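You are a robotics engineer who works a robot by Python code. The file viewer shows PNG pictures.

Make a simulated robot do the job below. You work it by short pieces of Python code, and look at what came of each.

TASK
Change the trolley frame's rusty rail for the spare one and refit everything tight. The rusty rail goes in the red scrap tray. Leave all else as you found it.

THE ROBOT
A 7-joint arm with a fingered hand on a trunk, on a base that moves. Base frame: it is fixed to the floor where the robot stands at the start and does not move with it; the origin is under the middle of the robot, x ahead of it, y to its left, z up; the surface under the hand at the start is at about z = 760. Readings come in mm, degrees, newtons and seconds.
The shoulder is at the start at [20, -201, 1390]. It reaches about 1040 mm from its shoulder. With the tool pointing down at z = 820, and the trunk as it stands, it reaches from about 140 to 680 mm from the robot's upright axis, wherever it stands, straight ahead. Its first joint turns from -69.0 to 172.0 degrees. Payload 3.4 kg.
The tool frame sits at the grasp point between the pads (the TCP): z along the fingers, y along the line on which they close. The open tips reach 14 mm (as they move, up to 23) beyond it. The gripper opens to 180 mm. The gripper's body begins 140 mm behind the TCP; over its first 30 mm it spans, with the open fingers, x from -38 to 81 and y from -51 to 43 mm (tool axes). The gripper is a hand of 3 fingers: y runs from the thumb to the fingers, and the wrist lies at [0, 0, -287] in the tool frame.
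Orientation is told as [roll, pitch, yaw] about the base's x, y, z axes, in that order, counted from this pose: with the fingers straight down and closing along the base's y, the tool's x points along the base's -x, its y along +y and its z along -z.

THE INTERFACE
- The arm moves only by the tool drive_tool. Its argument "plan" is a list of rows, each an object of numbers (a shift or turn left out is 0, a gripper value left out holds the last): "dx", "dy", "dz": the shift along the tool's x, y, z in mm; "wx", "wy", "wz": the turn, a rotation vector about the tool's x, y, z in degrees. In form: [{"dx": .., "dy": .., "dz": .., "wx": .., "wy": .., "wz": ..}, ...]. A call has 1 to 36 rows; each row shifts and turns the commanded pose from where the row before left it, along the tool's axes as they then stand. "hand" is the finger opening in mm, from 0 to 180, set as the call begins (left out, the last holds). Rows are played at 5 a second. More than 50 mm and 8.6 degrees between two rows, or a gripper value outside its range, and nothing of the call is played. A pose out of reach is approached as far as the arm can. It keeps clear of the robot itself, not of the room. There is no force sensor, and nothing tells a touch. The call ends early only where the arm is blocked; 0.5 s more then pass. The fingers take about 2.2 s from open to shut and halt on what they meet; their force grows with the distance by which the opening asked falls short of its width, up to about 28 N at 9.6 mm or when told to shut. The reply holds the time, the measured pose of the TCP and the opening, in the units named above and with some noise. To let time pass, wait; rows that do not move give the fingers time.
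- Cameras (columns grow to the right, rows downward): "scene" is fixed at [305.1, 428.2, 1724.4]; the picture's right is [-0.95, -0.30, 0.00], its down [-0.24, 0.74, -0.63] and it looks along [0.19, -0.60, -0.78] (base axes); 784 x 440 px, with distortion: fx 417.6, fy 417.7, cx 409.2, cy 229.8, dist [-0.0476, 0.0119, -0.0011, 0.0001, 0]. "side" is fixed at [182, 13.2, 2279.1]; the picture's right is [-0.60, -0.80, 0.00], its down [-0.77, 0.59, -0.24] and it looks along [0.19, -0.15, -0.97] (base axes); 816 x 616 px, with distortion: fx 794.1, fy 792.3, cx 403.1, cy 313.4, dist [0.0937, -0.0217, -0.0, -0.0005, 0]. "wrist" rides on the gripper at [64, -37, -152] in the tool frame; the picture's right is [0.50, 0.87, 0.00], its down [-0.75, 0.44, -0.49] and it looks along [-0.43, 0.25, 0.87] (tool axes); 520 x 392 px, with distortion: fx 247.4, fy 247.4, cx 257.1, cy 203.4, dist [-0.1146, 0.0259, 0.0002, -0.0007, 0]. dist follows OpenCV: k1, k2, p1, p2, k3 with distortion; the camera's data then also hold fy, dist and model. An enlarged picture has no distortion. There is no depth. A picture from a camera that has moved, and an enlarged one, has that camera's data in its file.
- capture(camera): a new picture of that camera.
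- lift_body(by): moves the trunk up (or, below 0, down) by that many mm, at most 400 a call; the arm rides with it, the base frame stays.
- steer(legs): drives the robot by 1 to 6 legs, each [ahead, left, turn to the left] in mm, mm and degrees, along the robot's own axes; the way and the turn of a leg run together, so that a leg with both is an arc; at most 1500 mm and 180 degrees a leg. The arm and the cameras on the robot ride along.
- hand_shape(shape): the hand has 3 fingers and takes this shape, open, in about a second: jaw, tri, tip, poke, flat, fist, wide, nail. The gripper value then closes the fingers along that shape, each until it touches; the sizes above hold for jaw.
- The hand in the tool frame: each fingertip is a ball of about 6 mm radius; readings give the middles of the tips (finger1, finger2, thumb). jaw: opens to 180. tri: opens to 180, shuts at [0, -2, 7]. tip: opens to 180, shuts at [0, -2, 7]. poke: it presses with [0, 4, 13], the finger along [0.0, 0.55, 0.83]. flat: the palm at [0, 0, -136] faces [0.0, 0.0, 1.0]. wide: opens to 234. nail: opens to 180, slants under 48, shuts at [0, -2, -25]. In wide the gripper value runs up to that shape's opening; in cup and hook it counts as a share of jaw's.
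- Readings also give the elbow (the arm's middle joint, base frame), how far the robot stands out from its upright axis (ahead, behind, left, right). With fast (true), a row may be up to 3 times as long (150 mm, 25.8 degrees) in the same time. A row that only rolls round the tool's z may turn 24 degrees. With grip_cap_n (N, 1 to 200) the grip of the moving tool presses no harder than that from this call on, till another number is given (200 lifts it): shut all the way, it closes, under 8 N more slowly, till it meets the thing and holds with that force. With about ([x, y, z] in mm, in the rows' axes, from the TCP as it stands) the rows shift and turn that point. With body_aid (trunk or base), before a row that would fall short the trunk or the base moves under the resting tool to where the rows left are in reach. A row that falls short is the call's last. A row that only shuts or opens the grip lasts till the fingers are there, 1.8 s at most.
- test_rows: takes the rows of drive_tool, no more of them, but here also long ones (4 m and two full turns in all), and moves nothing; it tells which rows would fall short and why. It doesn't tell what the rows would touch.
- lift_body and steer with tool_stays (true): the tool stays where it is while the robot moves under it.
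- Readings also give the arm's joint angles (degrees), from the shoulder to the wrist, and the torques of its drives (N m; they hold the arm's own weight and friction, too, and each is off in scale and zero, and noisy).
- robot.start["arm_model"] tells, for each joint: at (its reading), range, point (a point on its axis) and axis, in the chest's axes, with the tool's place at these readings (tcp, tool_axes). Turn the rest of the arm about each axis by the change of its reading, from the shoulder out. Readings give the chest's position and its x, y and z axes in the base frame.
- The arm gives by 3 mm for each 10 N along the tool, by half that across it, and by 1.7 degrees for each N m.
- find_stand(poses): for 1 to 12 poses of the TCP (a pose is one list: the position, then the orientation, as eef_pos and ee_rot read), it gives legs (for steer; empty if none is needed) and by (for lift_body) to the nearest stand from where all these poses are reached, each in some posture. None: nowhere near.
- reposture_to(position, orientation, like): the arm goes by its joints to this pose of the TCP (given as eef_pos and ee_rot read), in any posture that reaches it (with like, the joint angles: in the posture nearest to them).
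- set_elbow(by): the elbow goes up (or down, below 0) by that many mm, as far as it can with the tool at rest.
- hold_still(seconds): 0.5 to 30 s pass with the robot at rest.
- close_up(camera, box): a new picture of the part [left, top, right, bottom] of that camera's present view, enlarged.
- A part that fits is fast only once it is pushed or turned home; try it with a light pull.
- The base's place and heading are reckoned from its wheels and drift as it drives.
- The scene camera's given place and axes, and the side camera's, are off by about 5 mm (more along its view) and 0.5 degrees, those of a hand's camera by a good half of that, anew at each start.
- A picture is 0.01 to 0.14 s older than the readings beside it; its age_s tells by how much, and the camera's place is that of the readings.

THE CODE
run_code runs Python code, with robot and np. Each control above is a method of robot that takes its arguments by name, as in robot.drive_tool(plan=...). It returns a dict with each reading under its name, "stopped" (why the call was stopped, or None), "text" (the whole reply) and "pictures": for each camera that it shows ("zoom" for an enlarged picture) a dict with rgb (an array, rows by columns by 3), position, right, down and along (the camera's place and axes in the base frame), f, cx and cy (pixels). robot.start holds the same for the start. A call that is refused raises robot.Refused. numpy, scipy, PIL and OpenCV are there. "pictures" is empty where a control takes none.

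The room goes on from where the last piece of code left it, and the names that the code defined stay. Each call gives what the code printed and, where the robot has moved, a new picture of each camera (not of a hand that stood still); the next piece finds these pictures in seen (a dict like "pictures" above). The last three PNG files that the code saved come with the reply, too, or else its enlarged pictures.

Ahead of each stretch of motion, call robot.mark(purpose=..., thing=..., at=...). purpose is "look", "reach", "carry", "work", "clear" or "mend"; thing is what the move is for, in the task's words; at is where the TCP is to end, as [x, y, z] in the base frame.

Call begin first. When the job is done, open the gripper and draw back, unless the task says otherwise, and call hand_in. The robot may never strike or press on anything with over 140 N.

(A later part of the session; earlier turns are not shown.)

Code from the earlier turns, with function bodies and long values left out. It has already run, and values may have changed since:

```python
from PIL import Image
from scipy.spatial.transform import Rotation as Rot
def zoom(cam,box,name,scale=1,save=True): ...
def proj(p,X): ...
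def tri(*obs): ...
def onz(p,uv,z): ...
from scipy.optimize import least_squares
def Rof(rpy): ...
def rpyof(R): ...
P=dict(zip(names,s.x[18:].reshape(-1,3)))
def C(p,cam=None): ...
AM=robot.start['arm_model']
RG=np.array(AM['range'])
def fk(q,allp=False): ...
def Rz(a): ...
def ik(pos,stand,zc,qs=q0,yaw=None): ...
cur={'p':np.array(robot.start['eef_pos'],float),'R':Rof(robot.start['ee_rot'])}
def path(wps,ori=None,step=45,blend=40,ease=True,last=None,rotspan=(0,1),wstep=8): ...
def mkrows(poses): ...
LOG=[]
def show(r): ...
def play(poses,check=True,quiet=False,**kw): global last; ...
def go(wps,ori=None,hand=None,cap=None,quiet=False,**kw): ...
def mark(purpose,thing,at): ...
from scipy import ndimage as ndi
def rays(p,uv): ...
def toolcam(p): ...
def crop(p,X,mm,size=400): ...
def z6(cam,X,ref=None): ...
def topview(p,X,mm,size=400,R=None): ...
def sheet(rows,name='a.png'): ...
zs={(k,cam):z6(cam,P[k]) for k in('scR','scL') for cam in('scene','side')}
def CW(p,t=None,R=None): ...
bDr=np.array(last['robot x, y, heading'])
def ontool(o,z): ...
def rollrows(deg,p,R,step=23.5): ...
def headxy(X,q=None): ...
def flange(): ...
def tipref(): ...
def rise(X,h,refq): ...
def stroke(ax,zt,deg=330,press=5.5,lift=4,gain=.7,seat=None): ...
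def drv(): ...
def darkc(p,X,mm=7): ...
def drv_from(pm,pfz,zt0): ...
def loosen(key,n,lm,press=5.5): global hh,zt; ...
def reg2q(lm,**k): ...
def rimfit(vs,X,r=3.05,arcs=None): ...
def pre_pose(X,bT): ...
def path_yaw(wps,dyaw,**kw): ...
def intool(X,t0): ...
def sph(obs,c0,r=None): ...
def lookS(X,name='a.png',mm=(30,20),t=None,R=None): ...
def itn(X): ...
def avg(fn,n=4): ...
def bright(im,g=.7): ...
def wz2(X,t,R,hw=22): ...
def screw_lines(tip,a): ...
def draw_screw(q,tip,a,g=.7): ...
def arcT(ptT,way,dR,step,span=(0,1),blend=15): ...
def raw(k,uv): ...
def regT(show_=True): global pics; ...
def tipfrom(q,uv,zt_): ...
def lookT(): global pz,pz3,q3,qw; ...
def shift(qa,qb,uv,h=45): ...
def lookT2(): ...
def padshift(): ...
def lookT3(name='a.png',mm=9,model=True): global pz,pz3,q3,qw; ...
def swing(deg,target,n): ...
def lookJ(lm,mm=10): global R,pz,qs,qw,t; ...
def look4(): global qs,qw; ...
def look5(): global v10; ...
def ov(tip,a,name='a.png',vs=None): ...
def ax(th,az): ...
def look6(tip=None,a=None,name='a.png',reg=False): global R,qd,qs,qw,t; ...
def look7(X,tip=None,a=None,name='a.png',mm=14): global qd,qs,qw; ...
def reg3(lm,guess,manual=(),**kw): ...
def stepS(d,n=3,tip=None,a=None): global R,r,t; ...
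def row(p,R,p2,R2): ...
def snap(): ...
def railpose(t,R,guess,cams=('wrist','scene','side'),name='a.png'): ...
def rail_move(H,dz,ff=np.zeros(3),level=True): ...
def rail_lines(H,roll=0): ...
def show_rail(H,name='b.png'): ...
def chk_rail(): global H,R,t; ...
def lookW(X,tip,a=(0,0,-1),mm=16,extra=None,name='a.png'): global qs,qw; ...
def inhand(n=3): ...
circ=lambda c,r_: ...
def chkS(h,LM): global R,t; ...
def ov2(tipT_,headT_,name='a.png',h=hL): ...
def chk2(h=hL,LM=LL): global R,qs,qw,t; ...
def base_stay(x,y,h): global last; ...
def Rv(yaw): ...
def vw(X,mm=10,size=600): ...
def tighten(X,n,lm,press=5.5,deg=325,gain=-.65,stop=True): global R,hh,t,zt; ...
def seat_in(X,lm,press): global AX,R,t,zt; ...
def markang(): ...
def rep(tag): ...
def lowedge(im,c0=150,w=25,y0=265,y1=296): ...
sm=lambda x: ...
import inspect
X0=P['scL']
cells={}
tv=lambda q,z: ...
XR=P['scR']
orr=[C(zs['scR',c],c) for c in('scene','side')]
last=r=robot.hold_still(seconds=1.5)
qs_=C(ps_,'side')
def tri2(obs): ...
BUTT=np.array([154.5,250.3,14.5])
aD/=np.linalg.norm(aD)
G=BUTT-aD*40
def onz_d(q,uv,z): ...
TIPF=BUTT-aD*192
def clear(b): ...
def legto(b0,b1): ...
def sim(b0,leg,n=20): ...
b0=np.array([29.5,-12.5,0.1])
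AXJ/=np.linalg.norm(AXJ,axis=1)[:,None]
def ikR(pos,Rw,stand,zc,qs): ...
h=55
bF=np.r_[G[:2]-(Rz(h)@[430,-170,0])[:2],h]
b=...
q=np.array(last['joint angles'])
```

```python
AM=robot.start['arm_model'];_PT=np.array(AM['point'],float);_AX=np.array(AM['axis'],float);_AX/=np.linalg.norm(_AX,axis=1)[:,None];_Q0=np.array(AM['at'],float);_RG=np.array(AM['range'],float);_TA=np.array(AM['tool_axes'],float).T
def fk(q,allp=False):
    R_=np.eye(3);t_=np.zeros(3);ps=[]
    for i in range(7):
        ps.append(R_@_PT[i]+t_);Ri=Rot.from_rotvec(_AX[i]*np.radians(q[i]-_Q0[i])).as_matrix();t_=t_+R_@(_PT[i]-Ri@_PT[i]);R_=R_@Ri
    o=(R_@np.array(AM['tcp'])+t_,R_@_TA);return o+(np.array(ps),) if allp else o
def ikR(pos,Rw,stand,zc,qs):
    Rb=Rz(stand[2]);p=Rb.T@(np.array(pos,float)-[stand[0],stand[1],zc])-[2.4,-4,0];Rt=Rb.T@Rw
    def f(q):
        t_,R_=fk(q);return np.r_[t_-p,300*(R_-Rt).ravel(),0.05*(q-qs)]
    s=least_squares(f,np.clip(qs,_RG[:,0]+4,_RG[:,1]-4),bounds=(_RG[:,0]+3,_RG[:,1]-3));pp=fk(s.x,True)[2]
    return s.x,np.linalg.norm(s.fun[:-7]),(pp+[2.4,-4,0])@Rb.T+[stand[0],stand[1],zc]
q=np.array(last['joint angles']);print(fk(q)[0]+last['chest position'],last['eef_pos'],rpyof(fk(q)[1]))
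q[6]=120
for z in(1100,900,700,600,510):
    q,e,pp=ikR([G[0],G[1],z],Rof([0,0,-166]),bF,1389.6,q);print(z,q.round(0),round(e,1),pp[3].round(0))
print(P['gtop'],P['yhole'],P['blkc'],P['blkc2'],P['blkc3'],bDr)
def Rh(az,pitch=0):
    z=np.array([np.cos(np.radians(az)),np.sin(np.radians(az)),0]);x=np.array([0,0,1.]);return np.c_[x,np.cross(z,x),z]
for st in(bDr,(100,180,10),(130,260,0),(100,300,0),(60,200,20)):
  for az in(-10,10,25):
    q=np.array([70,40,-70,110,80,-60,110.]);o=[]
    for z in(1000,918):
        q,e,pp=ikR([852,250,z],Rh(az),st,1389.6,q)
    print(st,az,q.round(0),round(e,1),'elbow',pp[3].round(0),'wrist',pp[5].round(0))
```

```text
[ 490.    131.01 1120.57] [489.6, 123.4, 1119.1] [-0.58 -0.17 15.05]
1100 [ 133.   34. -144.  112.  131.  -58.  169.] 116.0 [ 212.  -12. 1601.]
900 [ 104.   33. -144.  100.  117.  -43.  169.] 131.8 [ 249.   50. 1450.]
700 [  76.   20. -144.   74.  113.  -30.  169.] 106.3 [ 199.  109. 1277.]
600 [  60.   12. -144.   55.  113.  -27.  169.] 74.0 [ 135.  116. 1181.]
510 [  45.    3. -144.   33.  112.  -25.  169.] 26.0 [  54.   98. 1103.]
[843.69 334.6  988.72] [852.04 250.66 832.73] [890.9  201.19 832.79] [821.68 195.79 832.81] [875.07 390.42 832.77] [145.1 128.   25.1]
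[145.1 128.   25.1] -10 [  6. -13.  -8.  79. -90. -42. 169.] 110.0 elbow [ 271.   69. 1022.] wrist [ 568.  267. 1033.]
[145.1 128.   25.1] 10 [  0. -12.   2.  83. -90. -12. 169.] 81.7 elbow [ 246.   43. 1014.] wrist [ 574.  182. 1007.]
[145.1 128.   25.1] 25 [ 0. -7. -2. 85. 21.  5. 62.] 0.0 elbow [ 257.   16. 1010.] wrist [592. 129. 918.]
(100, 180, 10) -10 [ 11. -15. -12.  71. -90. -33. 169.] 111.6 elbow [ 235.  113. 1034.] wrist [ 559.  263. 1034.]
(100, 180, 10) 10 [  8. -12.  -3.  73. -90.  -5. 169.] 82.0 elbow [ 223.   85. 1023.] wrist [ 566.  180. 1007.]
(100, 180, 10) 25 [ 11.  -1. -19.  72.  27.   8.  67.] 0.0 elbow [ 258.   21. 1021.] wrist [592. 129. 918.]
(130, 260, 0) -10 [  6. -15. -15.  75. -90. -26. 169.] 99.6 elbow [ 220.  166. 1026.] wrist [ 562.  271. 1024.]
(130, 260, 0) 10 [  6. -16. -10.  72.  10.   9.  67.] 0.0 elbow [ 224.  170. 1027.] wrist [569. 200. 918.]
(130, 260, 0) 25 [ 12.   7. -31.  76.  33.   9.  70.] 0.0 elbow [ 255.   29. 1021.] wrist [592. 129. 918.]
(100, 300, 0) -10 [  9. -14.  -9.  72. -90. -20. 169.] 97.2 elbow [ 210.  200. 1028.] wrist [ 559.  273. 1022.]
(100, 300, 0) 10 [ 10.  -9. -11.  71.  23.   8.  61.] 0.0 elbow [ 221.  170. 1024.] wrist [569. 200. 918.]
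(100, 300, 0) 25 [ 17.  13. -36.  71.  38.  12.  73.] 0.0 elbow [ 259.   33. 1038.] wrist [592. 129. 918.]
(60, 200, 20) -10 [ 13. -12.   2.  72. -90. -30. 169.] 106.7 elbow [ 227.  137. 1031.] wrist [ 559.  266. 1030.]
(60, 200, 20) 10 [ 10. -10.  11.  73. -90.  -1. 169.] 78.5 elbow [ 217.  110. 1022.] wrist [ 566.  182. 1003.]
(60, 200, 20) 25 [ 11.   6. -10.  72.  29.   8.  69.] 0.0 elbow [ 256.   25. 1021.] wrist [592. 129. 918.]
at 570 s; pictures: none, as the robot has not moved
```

```python
rng=np.random.default_rng(0)
def ikall(pos,Rw,stand,zc,n=40,seed=None):
    out=[]
    for i in range(n):
        qs=rng.uniform(_RG[:,0]+15,_RG[:,1]-15) if seed is None else np.clip(np.array(seed)+rng.normal(0,[25,25,25,10,25,15,60]),_RG[:,0]+5,_RG[:,1]-5)
        q,e,pp=ikR(pos,Rw,stand,zc,qs)
        if e<1.5: out.append((np.min(np.minimum(q-_RG[:,0],_RG[:,1]-q)),q,pp))
    return sorted(out,key=lambda o:-o[0])
Rfl=Rof([0,0,-166])
for z in (1000,750,510):
    print('z',z)
    for m,q,pp in ikall([G[0],G[1],z],Rfl,bF,1389.6,30,[50,40,-50,80,60,-60,0])[:4]: print('  ',round(m),q.round(0),'elbow',pp[3].round(0))
for st,az in((bDr,0),((130,260,0),-5),((130,300,5),-5),((130,350,0),-10)):
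    print(st,az)
    for m,q,pp in ikall([852,250,918],Rh(az),st,1389.6,40,[40,30,-40,90,40,20,60])[:4]: print('  ',round(m),q.round(0),'elbow',pp[3].round(0),'wrist',pp[5].round(0))
```

```text
z 1000
   32 [  76.   53.  -89.  110. -101.   83.    8.] elbow [ 283.  -71. 1334.]
   12 [  54.   52.  -68.  132.   69.  -98. -155.] elbow [ 261.  -95. 1249.]
   12 [  48.   50.  -61.  131.   67. -103. -157.] elbow [ 250.  -96. 1223.]
   12 [  55.   52.  -69.  132.   69.  -97. -155.] elbow [ 263.  -95. 1254.]
z 750
   24 [  69.   41. -123.  107.   55.  -53. -147.] elbow [ 254.  -12. 1265.]
   21 [  60.   43. -111.  106.   53.  -60. -151.] elbow [ 248.  -40. 1234.]
   20 [  60.   43. -111.  106.   53.  -60. -152.] elbow [ 248.  -41. 1233.]
   20 [  60.   43. -110.  106.   53.  -60. -152.] elbow [ 248.  -42. 1232.]
z 510
   23 [ 15.   0. -24.  41.   8. -55. 149.] elbow [ -31.    0. 1027.]
   23 [ 15.   0. -24.  41.   8. -55. 149.] elbow [ -30.   -1. 1027.]
   21 [ 15.   2. -28.  42.  11. -55. 151.] elbow [ -24.   -5. 1027.]
   19 [ 15.  -4. -13.  39.   0. -55. 144.] elbow [ -47.   13. 1029.]
[145.1 128.   25.1] 0
   38 [ 17.  15. -44.  83. 111.  65.   4.] elbow [ 404.  -58. 1039.] wrist [565. 250. 918.]
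   37 [ 16.  14. -43.  84. 110.  64.   4.] elbow [ 397.  -56. 1036.] wrist [565. 250. 918.]
   36 [ 15.  13. -40.  84. 108.  62.   3.] elbow [ 387.  -52. 1032.] wrist [565. 250. 918.]
   35 [ 14.  12. -38.  84. 107.  60.   3.] elbow [ 381.  -49. 1029.] wrist [565. 250. 918.]
(130, 260, 0) -5
   35 [ 33.  12. -69.  75. 120.  63.  12.] elbow [ 367.    9. 1076.] wrist [566. 275. 918.]
   34 [ 28.  11. -61.  76. 115.  58.   9.] elbow [ 343.   19. 1059.] wrist [566. 275. 918.]
   31 [ 23.   8. -53.  76. 109.  53.   7.] elbow [ 320.   33. 1045.] wrist [566. 275. 918.]
   29 [ 20.   6. -47.  77. 105.  48.   5.] elbow [ 302.   47. 1036.] wrist [566. 275. 918.]
(130, 300, 5) -5
   44 [ 28.  21. -63.  82. 120.  63.  12.] elbow [ 364.    9. 1073.] wrist [566. 275. 918.]
   43 [ 30.  22. -66.  82. 121.  65.  13.] elbow [ 374.    7. 1080.] wrist [566. 275. 918.]
   41 [ 22.  18. -54.  83. 115.  57.   8.] elbow [ 337.   22. 1054.] wrist [566. 275. 918.]
   41 [ 22.  18. -53.  83. 114.  56.   8.] elbow [ 334.   23. 1053.] wrist [566. 275. 918.]
(130, 350, 0) -10
   40 [ 24.  17. -56.  81. 115.  58.   9.] elbow [ 323.   64. 1058.] wrist [569. 300. 918.]
   39 [ 22.  16. -52.  81. 113.  55.   8.] elbow [ 312.   72. 1050.] wrist [569. 300. 918.]
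   37 [ 20.  14. -48.  81. 111.  53.   6.] elbow [ 303.   79. 1044.] wrist [569. 300. 918.]
   37 [ 37.  21. -76.  79. 127.  70.  17.] elbow [ 380.   43. 1101.] wrist [569. 300. 918.]
at 570 s; pictures: none, as the robot has not moved
```

```python
h=42;bF=np.r_[G[:2]-(Rz(h)@[430,-170,0])[:2],h];boff=np.array([2.3,3.3,0])
way=[np.array([-10,-95,0.]),np.array([-370,-130,8.]),bF];b=np.array(last['robot x, y, heading'])-boff;legs=[];o=[]
for m in way: legs.append([round(float(v),1) for v in legto(b,m)]);o+=[round(clear(x)) for x in sim(b,legto(b,m),8)];b=m
print(bF,legs,o)
mark('mend','the fallen screwdriver',np.r_[bF[:2]+(Rz(h)@[459,133,0])[:2],1119])
assert min(o[3:])>25
r0=last;last=r=robot.steer(legs=legs);LOG.append({k:v for k,v in r.items() if k!='pictures'});print(r['text'])
cur['p']=cur['p']+(np.array(r['eef_pos'])-r0['eef_pos'])*[1,1,0];cur['R']=Rz(r['ee_rot'][2]-r0['ee_rot'][2])@cur['R']
```

```text
[-317.61   79.23   42.  ] [[-39.4, -82.4, -0.1], [-361.9, -9.8, 8.0], [137.9, 170.0, 34.0]] [8, 18, 28, 39, 49, 59, 70, 80, 81, 81, 81, 79, 77, 78, 101, 139, 126, 123, 117, 108, 95, 79, 60, 37]
time: 574.8
eef_pos: [-50.0, 480.3, 1119.0]
ee_rot: [-0.2, 0.0, 55.7]
gripper_width: 35.1
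shape: jaw
fingertips: [[19.5, 12.2, 7.5], [-19.9, 11.8, 7.1], [-0.6, -23.5, 7.0]]
joint angles: [85.0, 8.4, -82.4, 106.9, 87.0, -98.3, -7.0]
joint torques: [16.13, -0.97, 10.16, -0.29, -1.08, -0.12, 0.0]
elbow: [145.3, 171.2, 1359.1]
trunk travel left (down, up): [-495.0, 47.0]
robot x, y, heading: [-309.4, 78.5, 40.6]
stands out: [514.0, 276.0, 265.0, 292.0]
chest position: [-305.8, 81.8, 1389.3]
chest axes: [[0.7587, 0.6514, -0.0044], [-0.6514, 0.7588, 0.0017], [0.0044, 0.0016, 1.0]]
at 575 s; pictures: scene, wrist, side
```

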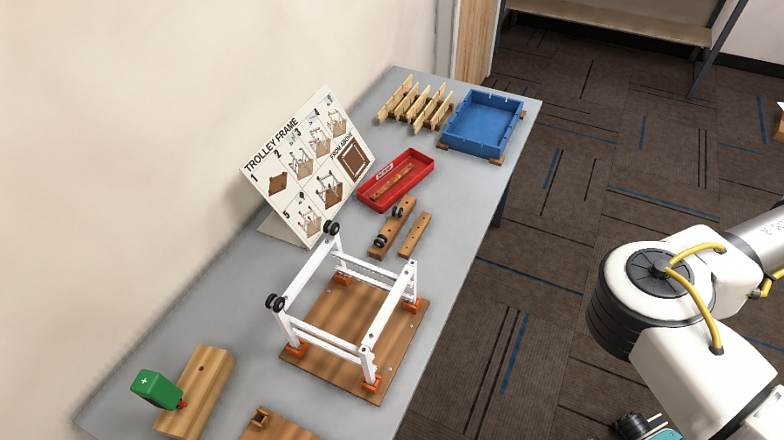

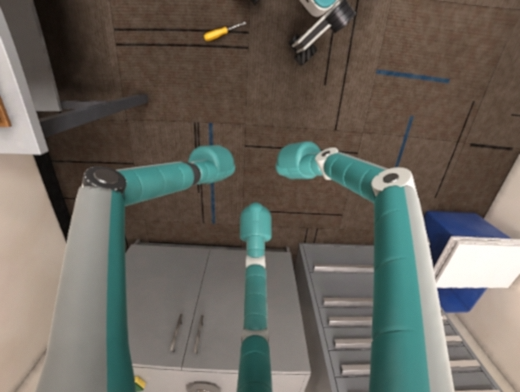

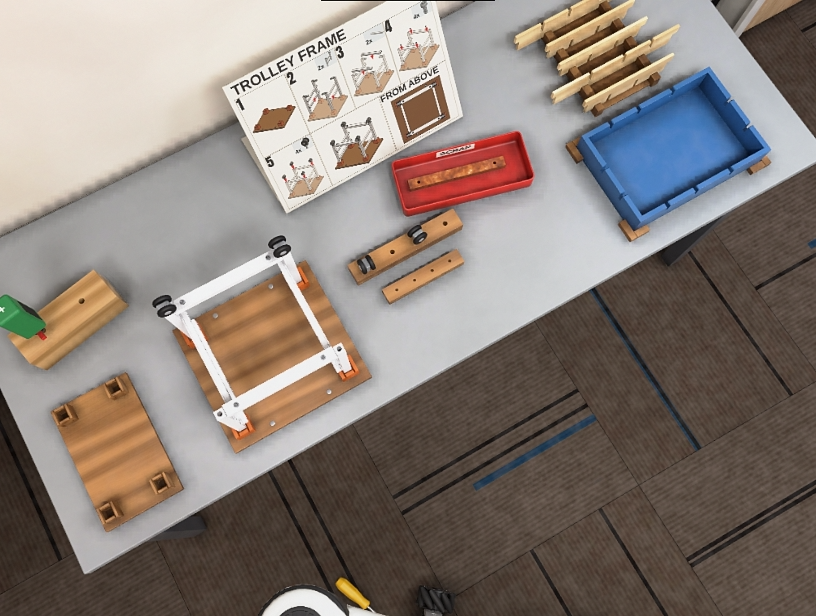

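```python
nl=[C(avg(lambda:z6(c,X0),6)) for c in('scene','side')];ol=[C(zs['scL',c],c) for c in('scene','side')]
nr=[C(avg(lambda:z6(c,XR),6)) for c in('scene','side')]
sheet([[topview(q,X0,7,400) for q in(nl[0],ol[0],nl[1],ol[1])],[topview(q,XR,7,400) for q in(nr[0],orr[0],nr[1],orr[1])]],'a.png')
for n_,X_,A_,B_ in(('L',X0,nl,ol),('R',XR,nr,orr)):
    ca=rimfit([crop(q,X_,10,600) for q in A_],X_);cb=rimfit([crop(q,X_,10,600) for q in B_],X_);print(n_,ca,cb,ca[0]-cb[0])
    for qa,qb in zip(A_,B_):
        ca=rimfit([crop(qa,X_,10,600)]*1,X_)[0];cb=rimfit([crop(qb,X_,10,600)],X_)[0];qq=crop(qa,X_,10,600);print('   ',(proj(qq,ca)-proj(qq,cb))/30,'per mm up',(proj(qq,X_+[0,0,1])-proj(qq,X_))/30)
sheet([[crop(C(avg(lambda:z6(c,P[k]),4)),P[k],12,400)['rgb'] for c,k in(('scene','cb4'),('side','cb4'),('side','postL'),('side','yhole'))]],'b.png')
```

```text
L (array([486.14, 122.72, 977.17]), 0.05858994685144703) (array([485.99, 122.85, 977.46]), 0.06464038575144748) [ 0.15 -0.13 -0.29]
    [-0.03 -0.1 ] per mm up [-0.08 -0.43]
    [ 0.03 -0.08] per mm up [-0.2  -0.14]
R (array([464.27, -35.85, 978.32]), 0.08568722531280093) (array([464.41, -35.92, 977.36]), 0.07837843018094737) [-0.14  0.07  0.96]
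    [-0.06 -0.58] per mm up [-0.01 -0.55]
    [-0.08 -0.04] per mm up [-0.1  -0.19]
at 575 s; pictures: a.png, b.png
```

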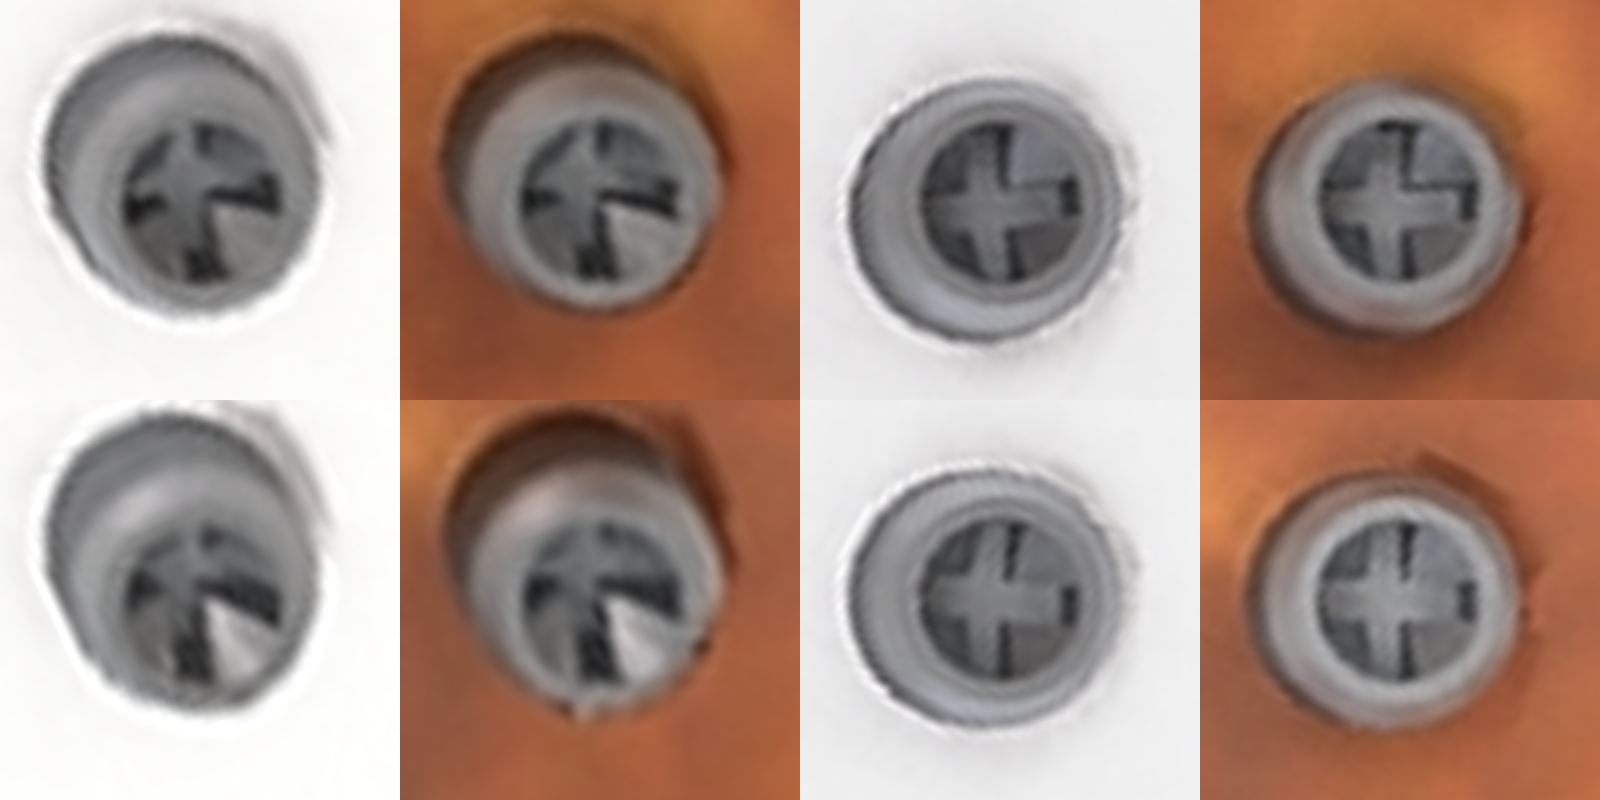

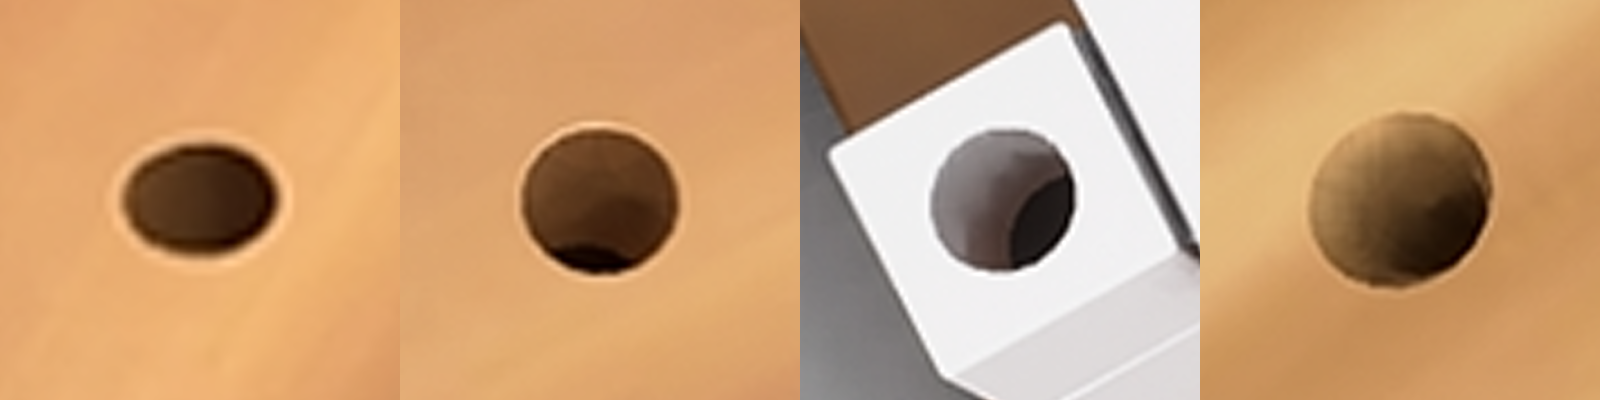

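```python
qw_=CW(zoom('wrist',[182,0,272,68],'tmp',1,False))
def handle_ends(q,z=14.):
    im=q['rgb'].astype(int);m=(im[...,0]-im[...,2]>70)&(im[...,1]>.62*im[...,0])&(im[...,0]>120);l,n=ndi.label(ndi.binary_opening(m));m=l==np.argmax(np.bincount(l.ravel())[1:])+1
    yy,xx=np.nonzero(m);o,d=rays(q,np.c_[xx,yy].astype(float));Q=(o+d*((z-o[2])/d[:,2])[:,None])[:,:2];c=Q.mean(0);u=np.linalg.svd(Q-c,full_matrices=False)[2][0];u*=np.sign(u@aD[:2]);s=(Q-c)@u
    return c,np.degrees(np.arctan2(u[1],u[0])),s.min(),s.max()
print(handle_ends(qw_),handle_ends(qs_),handle_ends(C(zoom('side',[300,515,434,616],'tmp',1,False),'side')))
for yw in(-100,-130,-166):
    tg=np.r_[G[:2],740.]
    ps=path_yaw([[60,330,1000],tg],yw-55.7) if False else None
for yw in(-100,-124,-166):
    R2=Rof([0,0,yw]);ps=path([[70,310,980],np.r_[G[:2],740.]],R2 if yw>-124 else None,blend=100) if yw>-124 else path_yaw([[70,310,980],np.r_[G[:2],740.]],yw-55.7,blend=100)
    print(yw,len(ps),robot.test_rows(plan=mkrows(ps[:36]))['text'])
```

```text
(array([113.82, 251.13]), np.float64(13.203890768816409), np.float64(-56.75614744900385), np.float64(50.16336971004365)) (array([107.21, 238.39]), np.float64(14.115217699970005), np.float64(-54.6042766906933), np.float64(49.9493023182267)) (array([106.86, 238.12]), np.float64(13.836776735235377), np.float64(-54.19200249828791), np.float64(50.46931147770342))
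-100 22 every row is in reach
fingertips at the last pose, as now bent (base frame): [[132.0, 257.0, 735.0], [125.0, 218.0, 736.0], [94.0, 244.0, 735.0]]
-124 24 every row is in reach
fingertips at the last pose, as now bent (base frame): [[138.0, 250.0, 735.0], [115.0, 217.0, 736.0], [97.0, 253.0, 735.0]]
-166 29 every row is in reach
fingertips at the last pose, as now bent (base frame): [[139.0, 233.0, 735.0], [100.0, 224.0, 735.0], [111.0, 263.0, 735.0]]
at 575 s; pictures: scene, wrist, side, 2942_zoom.png, 2943_zoom.png
```

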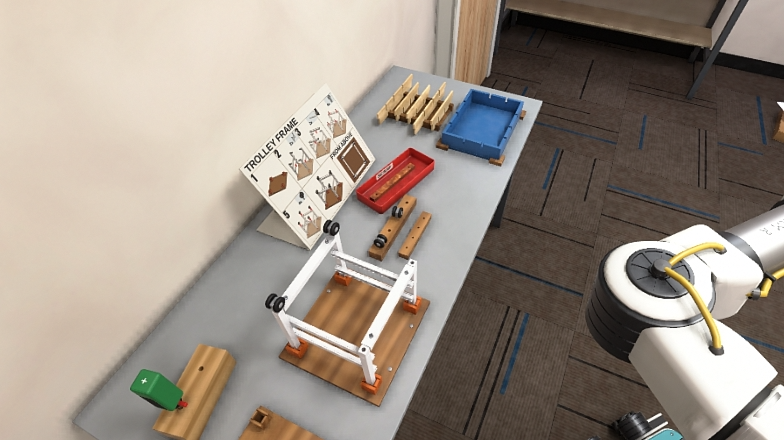

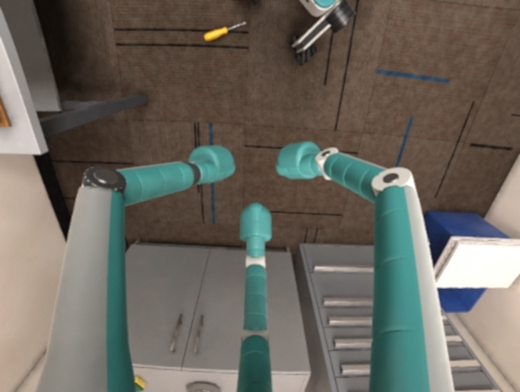

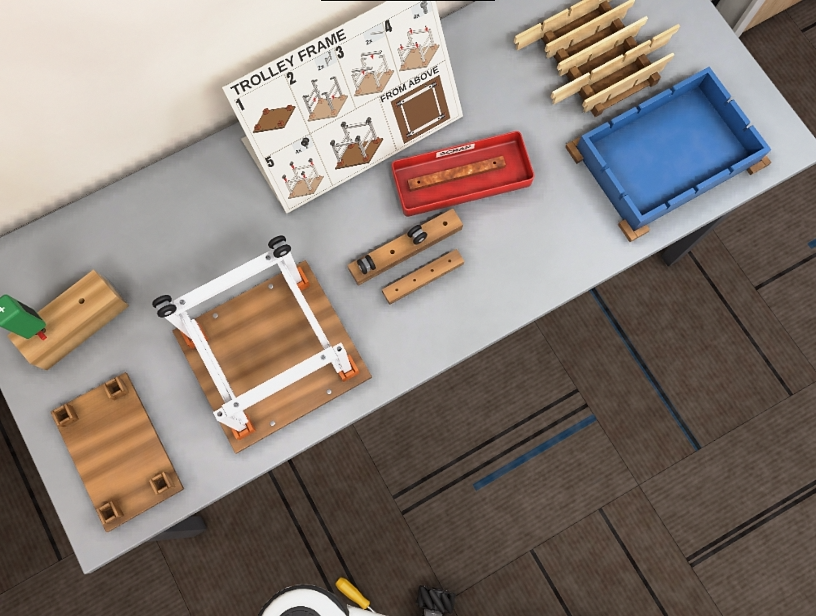

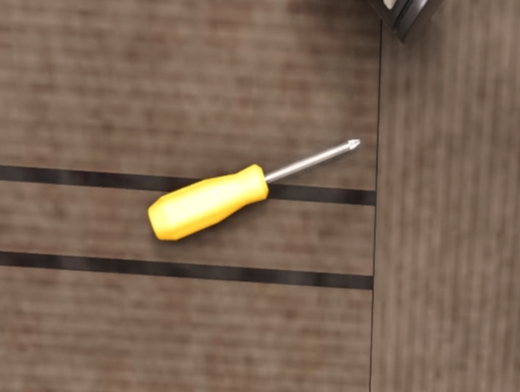

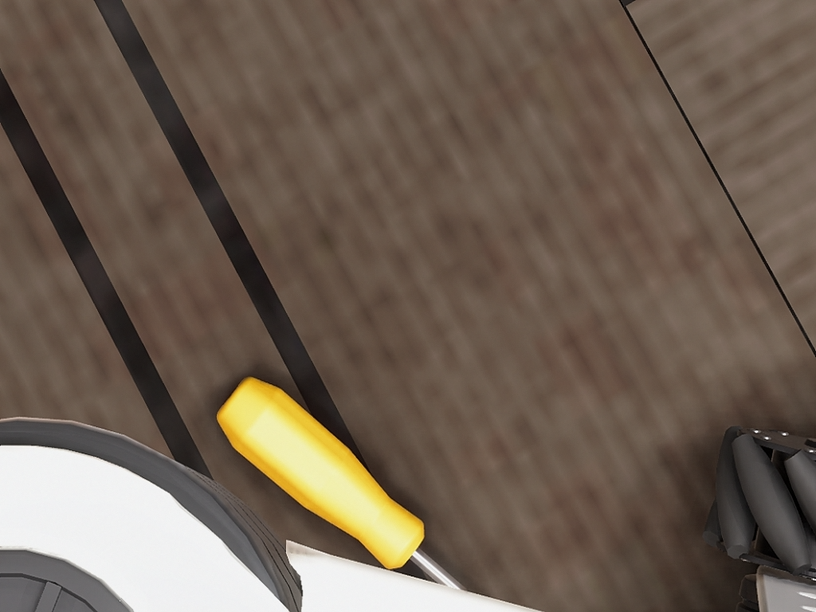

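```python
tg=np.r_[G[:2]+[5,8],640.];mark('mend','the fallen screwdriver',tg)
ps=path_yaw([[80,310,950],tg],-166.3-rpyof(cur['R'])[2],blend=120,step=48)
r=play(ps,hand=64);print(r['elbow'],r['fingertips'],r['trunk travel left (down, up)'])
```

```text
t 581.2 pos [122.9 246.  642.4] d [ 2.21 -2.62  2.4 ] rot [0.7, -0.3, -166.4] w 64.7 stop None
   q [22.9, 28.3, -65.7, 83.9, 34.3, -71.9, 169.2] tq [8.9, 4.81, 5.83, 6.66, -0.92, -0.13, 0.01] chest [-304.4, 79.1, 1390.4]
[51.9, -79.3, 1071.0] [[33.7, 18.5, 7.4], [-33.1, 18.8, 7.7], [-0.3, -38.5, 6.7]] [-495.0, 47.0]
at 581 s; pictures: scene, wrist, side
```

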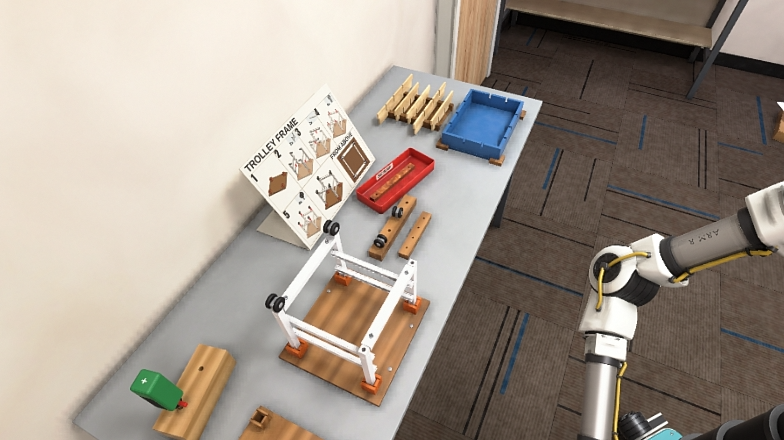

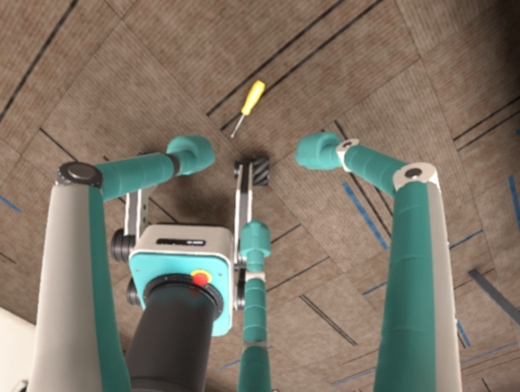

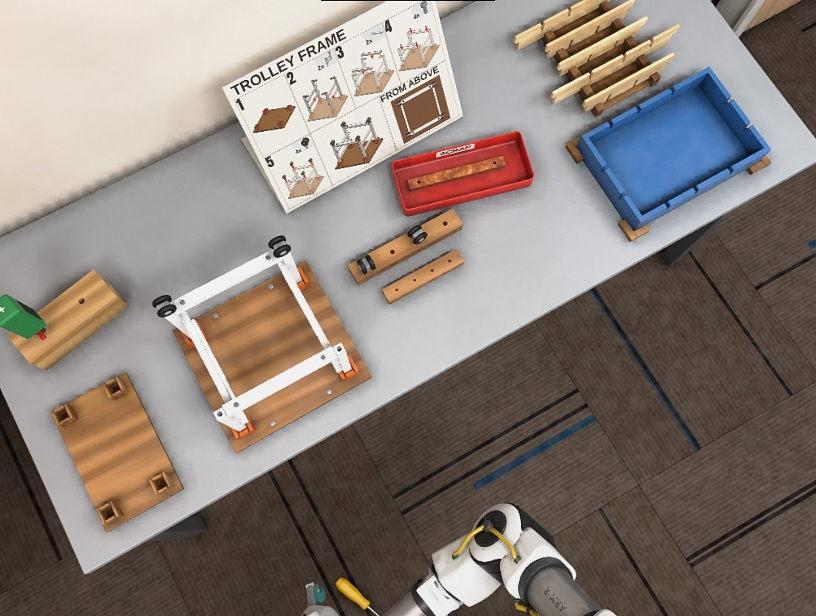

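```python
def trunk(by):
    global last
    r0=last;last=r=robot.lift_body(by=float(by));LOG.append({k:v for k,v in r.items() if k!='pictures'});cur['p']=cur['p']+(np.array(r['eef_pos'])-r0['eef_pos']);show(r)
    if r['stopped']: print(r['text'])
    return r
mark('mend','the fallen screwdriver',cur['p']-[0,0,485])
r=trunk(-400);assert not r['stopped']
r=trunk(-85);print(r['trunk travel left (down, up)'],r['elbow'],r['chest axes'])
# from here on: the readings' own frame
cur['p']=np.array(r['eef_pos'],float);cur['R']=Rof(r['ee_rot'])
pw1=zoom('wrist',[185,60,345,181],'tmp',1,False);q1=CW(pw1);t1,R1=cur['p'].copy(),cur['R'].copy();print(handle_ends(q1))
Image.fromarray(pw1['rgb']).resize((1040,784),Image.BICUBIC).save('a.png')
```

```text
t 586.7 pos [121.8 248.4 244.1] d [ 2.21 -2.62  2.4 ] rot [0.6, -0.5, -166.5] w 64.7 stop None
   q [11.4, 6.2, -23.1, 96.4, 1.2, -84.9, 140.9] tq [2.06, -1.26, 0.77, 8.48, -1.08, 0.04, -0.06] chest [-220.2, 153.0, 989.2]
t 588.5 pos [121.9 247.5 158.7] d [ 2.21 -2.62  2.4 ] rot [0.5, -0.4, -166.5] w 64.7 stop None
   q [14.8, 6.0, -22.3, 101.9, -1.5, -83.8, 140.4] tq [-0.12, -0.09, 0.03, 8.39, -1.02, 0.08, -0.01] chest [-182.7, 185.4, 905.6]
[-10.0, 532.0] [-93.2, -36.6, 520.5] [[0.639, 0.5505, -0.5373], [-0.6513, 0.7588, 0.0028], [0.4093, 0.3482, 0.8434]]
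(array([113.88, 243.51]), np.float64(13.711699293936585), np.float64(-60.868044711452434), np.float64(47.20335324299928))
at 588 s; pictures: scene, wrist, side, a.png
```

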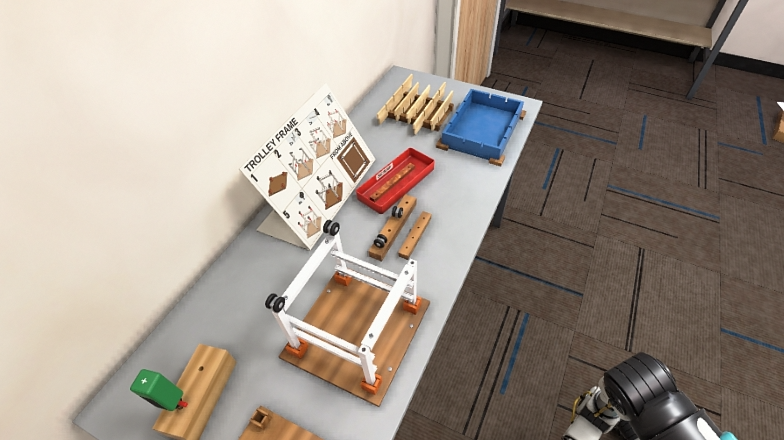

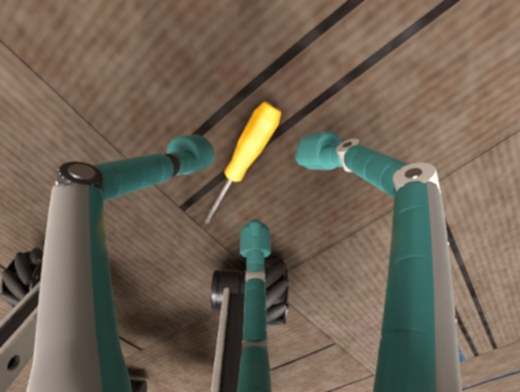

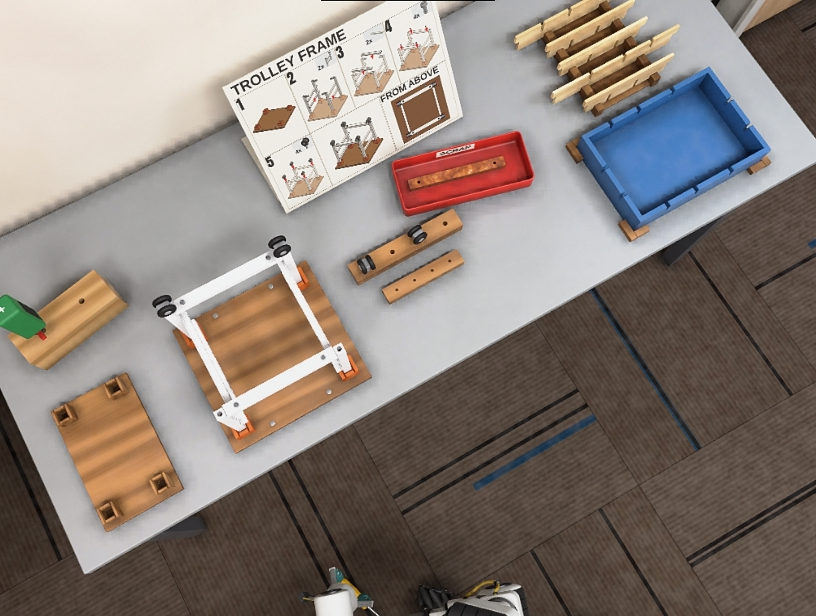

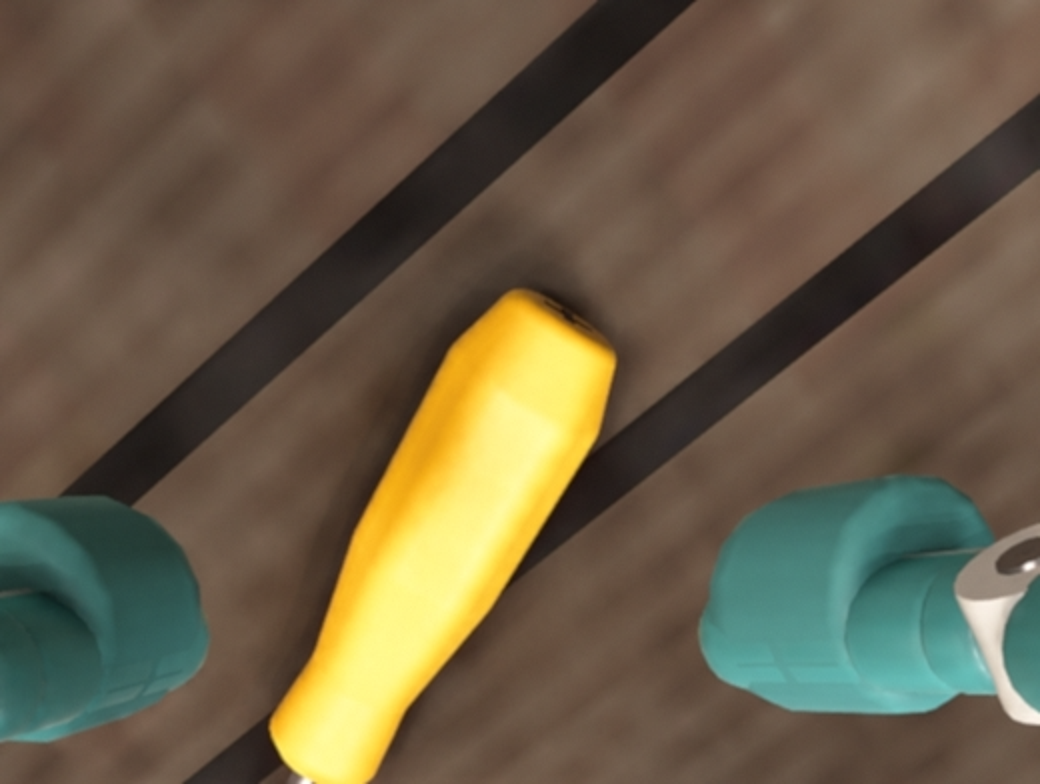

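```python
def hprofile(q,z=14.5):
    im=q['rgb'].astype(int);m=(im[...,0]-im[...,2]>70)&(im[...,1]>.62*im[...,0])&(im[...,0]>130);l,n=ndi.label(ndi.binary_opening(m));m=ndi.binary_fill_holes(l==np.argmax(np.bincount(l.ravel())[1:])+1)
    e=m&~ndi.binary_erosion(m);yy,xx=np.nonzero(e);return rays(q,np.c_[xx,yy].astype(float))
B1=onz(q1,(567/2,314/2),14.5);c1,a1,_,_=handle_ends(q1);u1=np.array([np.cos(np.radians(a1)),np.sin(np.radians(a1)),0]);n1=np.array([-u1[1],u1[0],0]);print(B1,(B1[:2]-c1)@n1[:2])
for uv in[(448,350),(598,437),(355,530),(490,612),(318,650),(408,706),(272,720)]:
    X=onz(q1,np.array(uv)/2,14.5);print(uv,round((B1-X)@u1,1),round((X-B1)@n1,1))
Rg=Rof([0,0,a1-180]);Gc=B1-u1*39
tg=Gc+Rg[:,1]*6.5;tg[2]=62;mark('mend','the fallen screwdriver',tg)
r=go([tg+[0,0,45],tg],Rg,step=35,blend=25,rotspan=(0,.6))
pw2_=zoom('wrist',[165,85,345,221],'tmp',1,False);q2=CW(pw2_,np.array(r['eef_pos']),Rof(r['ee_rot']));print(handle_ends(q2))
Image.fromarray(pw2_['rgb']).resize((1040,784),Image.BICUBIC).save('a.png');print(proj(q2,B1)*2)
```

```text
[160.02 254.81  14.5 ] 0.04106902227575026
(448, 350) 16.4 16.0
(598, 437) 15.9 -16.8
(355, 530) 55.0 15.4
(490, 612) 56.3 -16.3
(318, 650) 80.9 10.5
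(408, 706) 82.5 -11.6
(272, 720) 99.5 11.9
t 590.0 pos [123.2 240.6  59.2] d [-0.47  1.35 -2.8 ] rot [0.0, -0.1, -166.1] w 64.7 stop None
   q [18.4, 5.3, -22.3, 82.9, -0.9, -67.7, 139.8] tq [0.1, -1.42, 0.24, 7.57, -1.08, 0.04, 0.0] chest [-184.2, 185.8, 903.0]
(array([115.58, 244.93]), np.float64(13.720967604885765), np.float64(-62.502762085466394), np.float64(46.0118077723504))
[629.59 212.02]
at 590 s; pictures: scene, wrist, side, a.png
```

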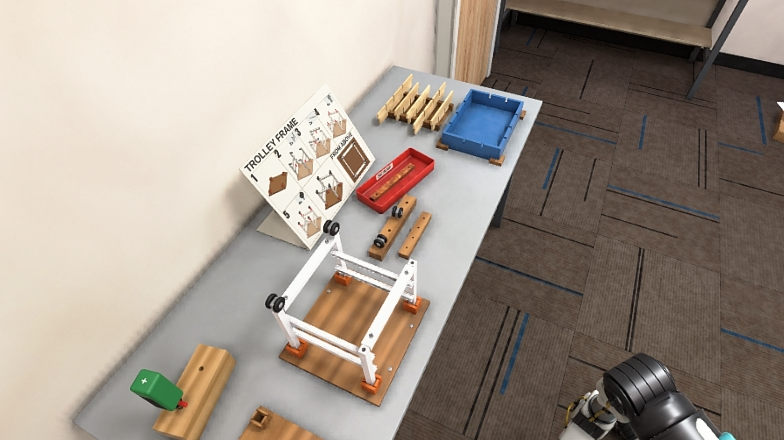

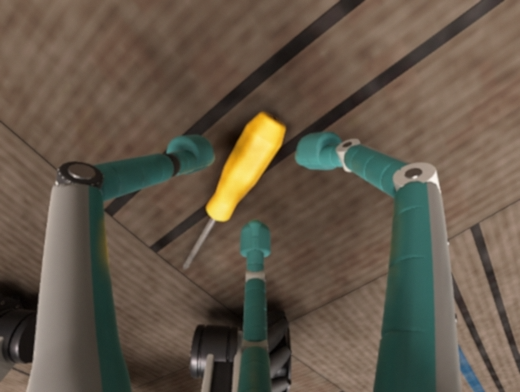

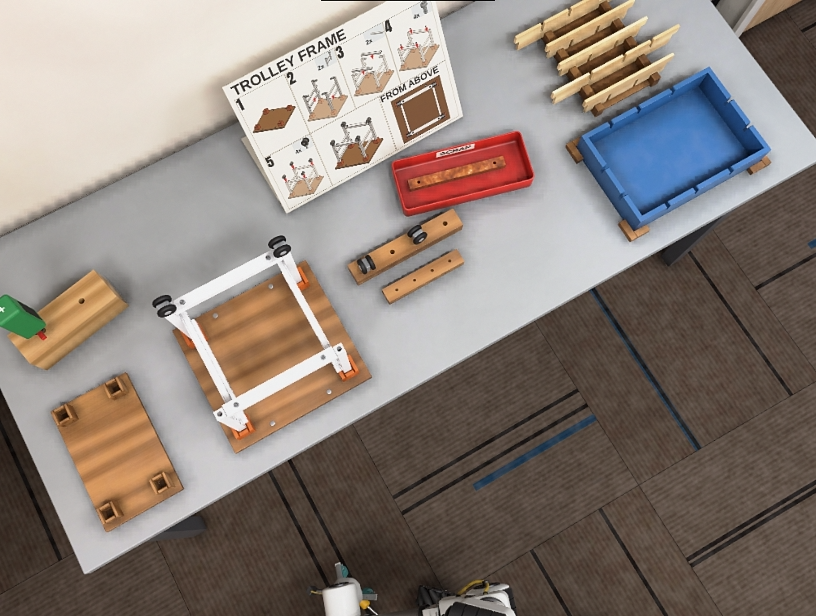

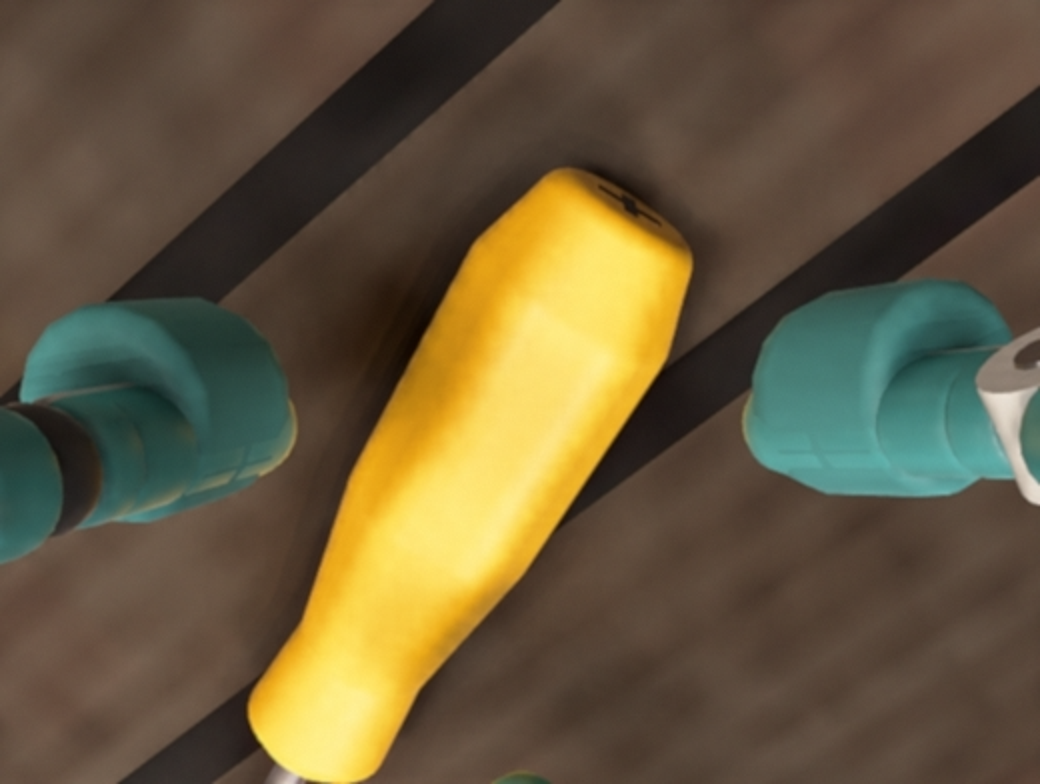

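```python
Bt,e=tri((q1,(567/2,314/2)),(q2,(630/2,206/2)));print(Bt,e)
# scale check: butt to flare length and widths in both views, on two trial heights
for z in(8,14.5,21):
    print(z,[np.round(np.linalg.norm(onz(q,np.array(a_)/2,z)-onz(q,np.array(b_)/2,z)),1) for q,a_,b_ in((q1,(448,350),(598,437)),(q2,(474,243),(668,360)),(q1,(567,314),(272,720)),(q2,(630,206),(249,705)))],onz(q1,(567/2,314/2),z),onz(q2,(630/2,206/2),z))
pw3=zoom('wrist',[150,200,250,275],'tmp',1,False);q3=CW(pw3,np.array(r['eef_pos']),Rof(r['ee_rot']));Image.fromarray(pw3['rgb']).save('a.png')
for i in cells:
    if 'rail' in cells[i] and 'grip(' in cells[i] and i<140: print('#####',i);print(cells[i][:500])
```

```text
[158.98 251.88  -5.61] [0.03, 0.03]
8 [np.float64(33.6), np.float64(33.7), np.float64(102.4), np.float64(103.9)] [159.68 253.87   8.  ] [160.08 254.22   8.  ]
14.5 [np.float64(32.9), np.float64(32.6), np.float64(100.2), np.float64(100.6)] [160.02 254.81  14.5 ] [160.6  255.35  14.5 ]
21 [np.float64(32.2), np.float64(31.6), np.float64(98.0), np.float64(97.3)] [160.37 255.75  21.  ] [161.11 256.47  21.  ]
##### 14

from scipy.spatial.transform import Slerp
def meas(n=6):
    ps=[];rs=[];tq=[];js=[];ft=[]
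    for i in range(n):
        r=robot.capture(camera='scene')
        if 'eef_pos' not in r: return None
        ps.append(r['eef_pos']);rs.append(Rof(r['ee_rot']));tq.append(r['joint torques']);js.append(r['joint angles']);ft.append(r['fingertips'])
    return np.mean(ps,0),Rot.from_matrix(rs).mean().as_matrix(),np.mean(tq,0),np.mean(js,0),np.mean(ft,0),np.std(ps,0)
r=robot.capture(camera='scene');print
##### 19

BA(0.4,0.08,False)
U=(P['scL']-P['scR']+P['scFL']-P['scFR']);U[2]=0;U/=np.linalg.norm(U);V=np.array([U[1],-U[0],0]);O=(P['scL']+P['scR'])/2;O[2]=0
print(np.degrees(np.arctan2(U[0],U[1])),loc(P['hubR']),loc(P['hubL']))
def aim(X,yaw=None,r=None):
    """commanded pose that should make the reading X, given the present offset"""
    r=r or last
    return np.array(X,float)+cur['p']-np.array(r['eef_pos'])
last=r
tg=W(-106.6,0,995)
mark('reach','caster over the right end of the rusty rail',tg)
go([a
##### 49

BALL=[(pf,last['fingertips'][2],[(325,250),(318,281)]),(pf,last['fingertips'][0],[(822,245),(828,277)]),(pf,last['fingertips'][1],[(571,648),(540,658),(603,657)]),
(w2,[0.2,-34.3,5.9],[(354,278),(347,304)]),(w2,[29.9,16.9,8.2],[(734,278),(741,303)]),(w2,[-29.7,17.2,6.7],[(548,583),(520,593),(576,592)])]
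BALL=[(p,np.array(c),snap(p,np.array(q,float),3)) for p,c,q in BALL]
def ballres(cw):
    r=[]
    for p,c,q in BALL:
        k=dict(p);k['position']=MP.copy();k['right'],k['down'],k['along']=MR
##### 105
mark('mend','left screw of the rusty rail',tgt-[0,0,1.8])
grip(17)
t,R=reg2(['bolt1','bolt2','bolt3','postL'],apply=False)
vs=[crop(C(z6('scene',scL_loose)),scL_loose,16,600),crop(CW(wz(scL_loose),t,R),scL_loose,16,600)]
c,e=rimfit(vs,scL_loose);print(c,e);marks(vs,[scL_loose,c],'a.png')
at 590 s; pictures: a.png
```

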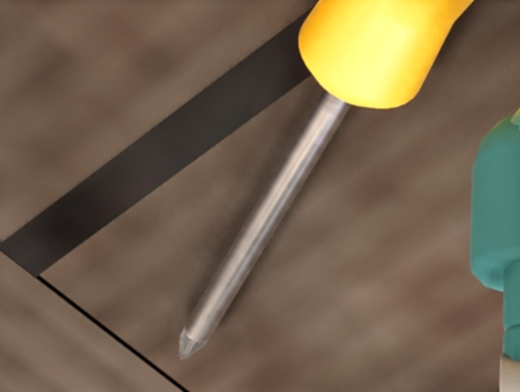

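```python
B2=onz(q2,(630/2,206/2),14.5);Tp=onz(q3,(182,358),14.);print(Tp,np.linalg.norm(Tp-B2),np.degrees(np.arctan2(*(B2-Tp)[1::-1])))
cur['p']=np.array(r['eef_pos'],float)
Gc=B2-u1*36.5;tg=Gc+Rg[:,1]*6.7;tg[2]=21.5;mark('mend','the fallen screwdriver',tg)
r=go([tg+[0,0,18],tg],step=16,blend=8,hand=58);print(r['fingertips'])
pw4=zoom('wrist',[165,105,345,241],'tmp',1,False);q4=toolcam(pw4);Image.fromarray(pw4['rgb']).resize((1040,784),Image.BICUBIC).save('a.png')
print(proj(q4,np.array([36.5,-6.7,r['eef_pos'][2]-14.5]))*2)
```

```text
[-20.18 212.15  14.  ] 185.86275156310484 13.438645154197262
t 591.9 pos [126.9 236.7  23.7] d [ 0.17 -3.49  2.2 ] rot [0.0, -0.1, -166.1] w 58.6 stop None
   q [21.5, 4.9, -23.0, 73.3, 0.0, -61.2, 140.2] tq [0.86, 0.17, 0.64, 7.34, -0.78, 0.07, -0.05] chest [-184.4, 186.2, 903.6]
[[29.5, 18.1, 6.9], [-29.9, 18.1, 7.6], [0.1, -36.0, 7.0]]
[624.88 163.39]
at 592 s; pictures: scene, wrist, side, a.png
```

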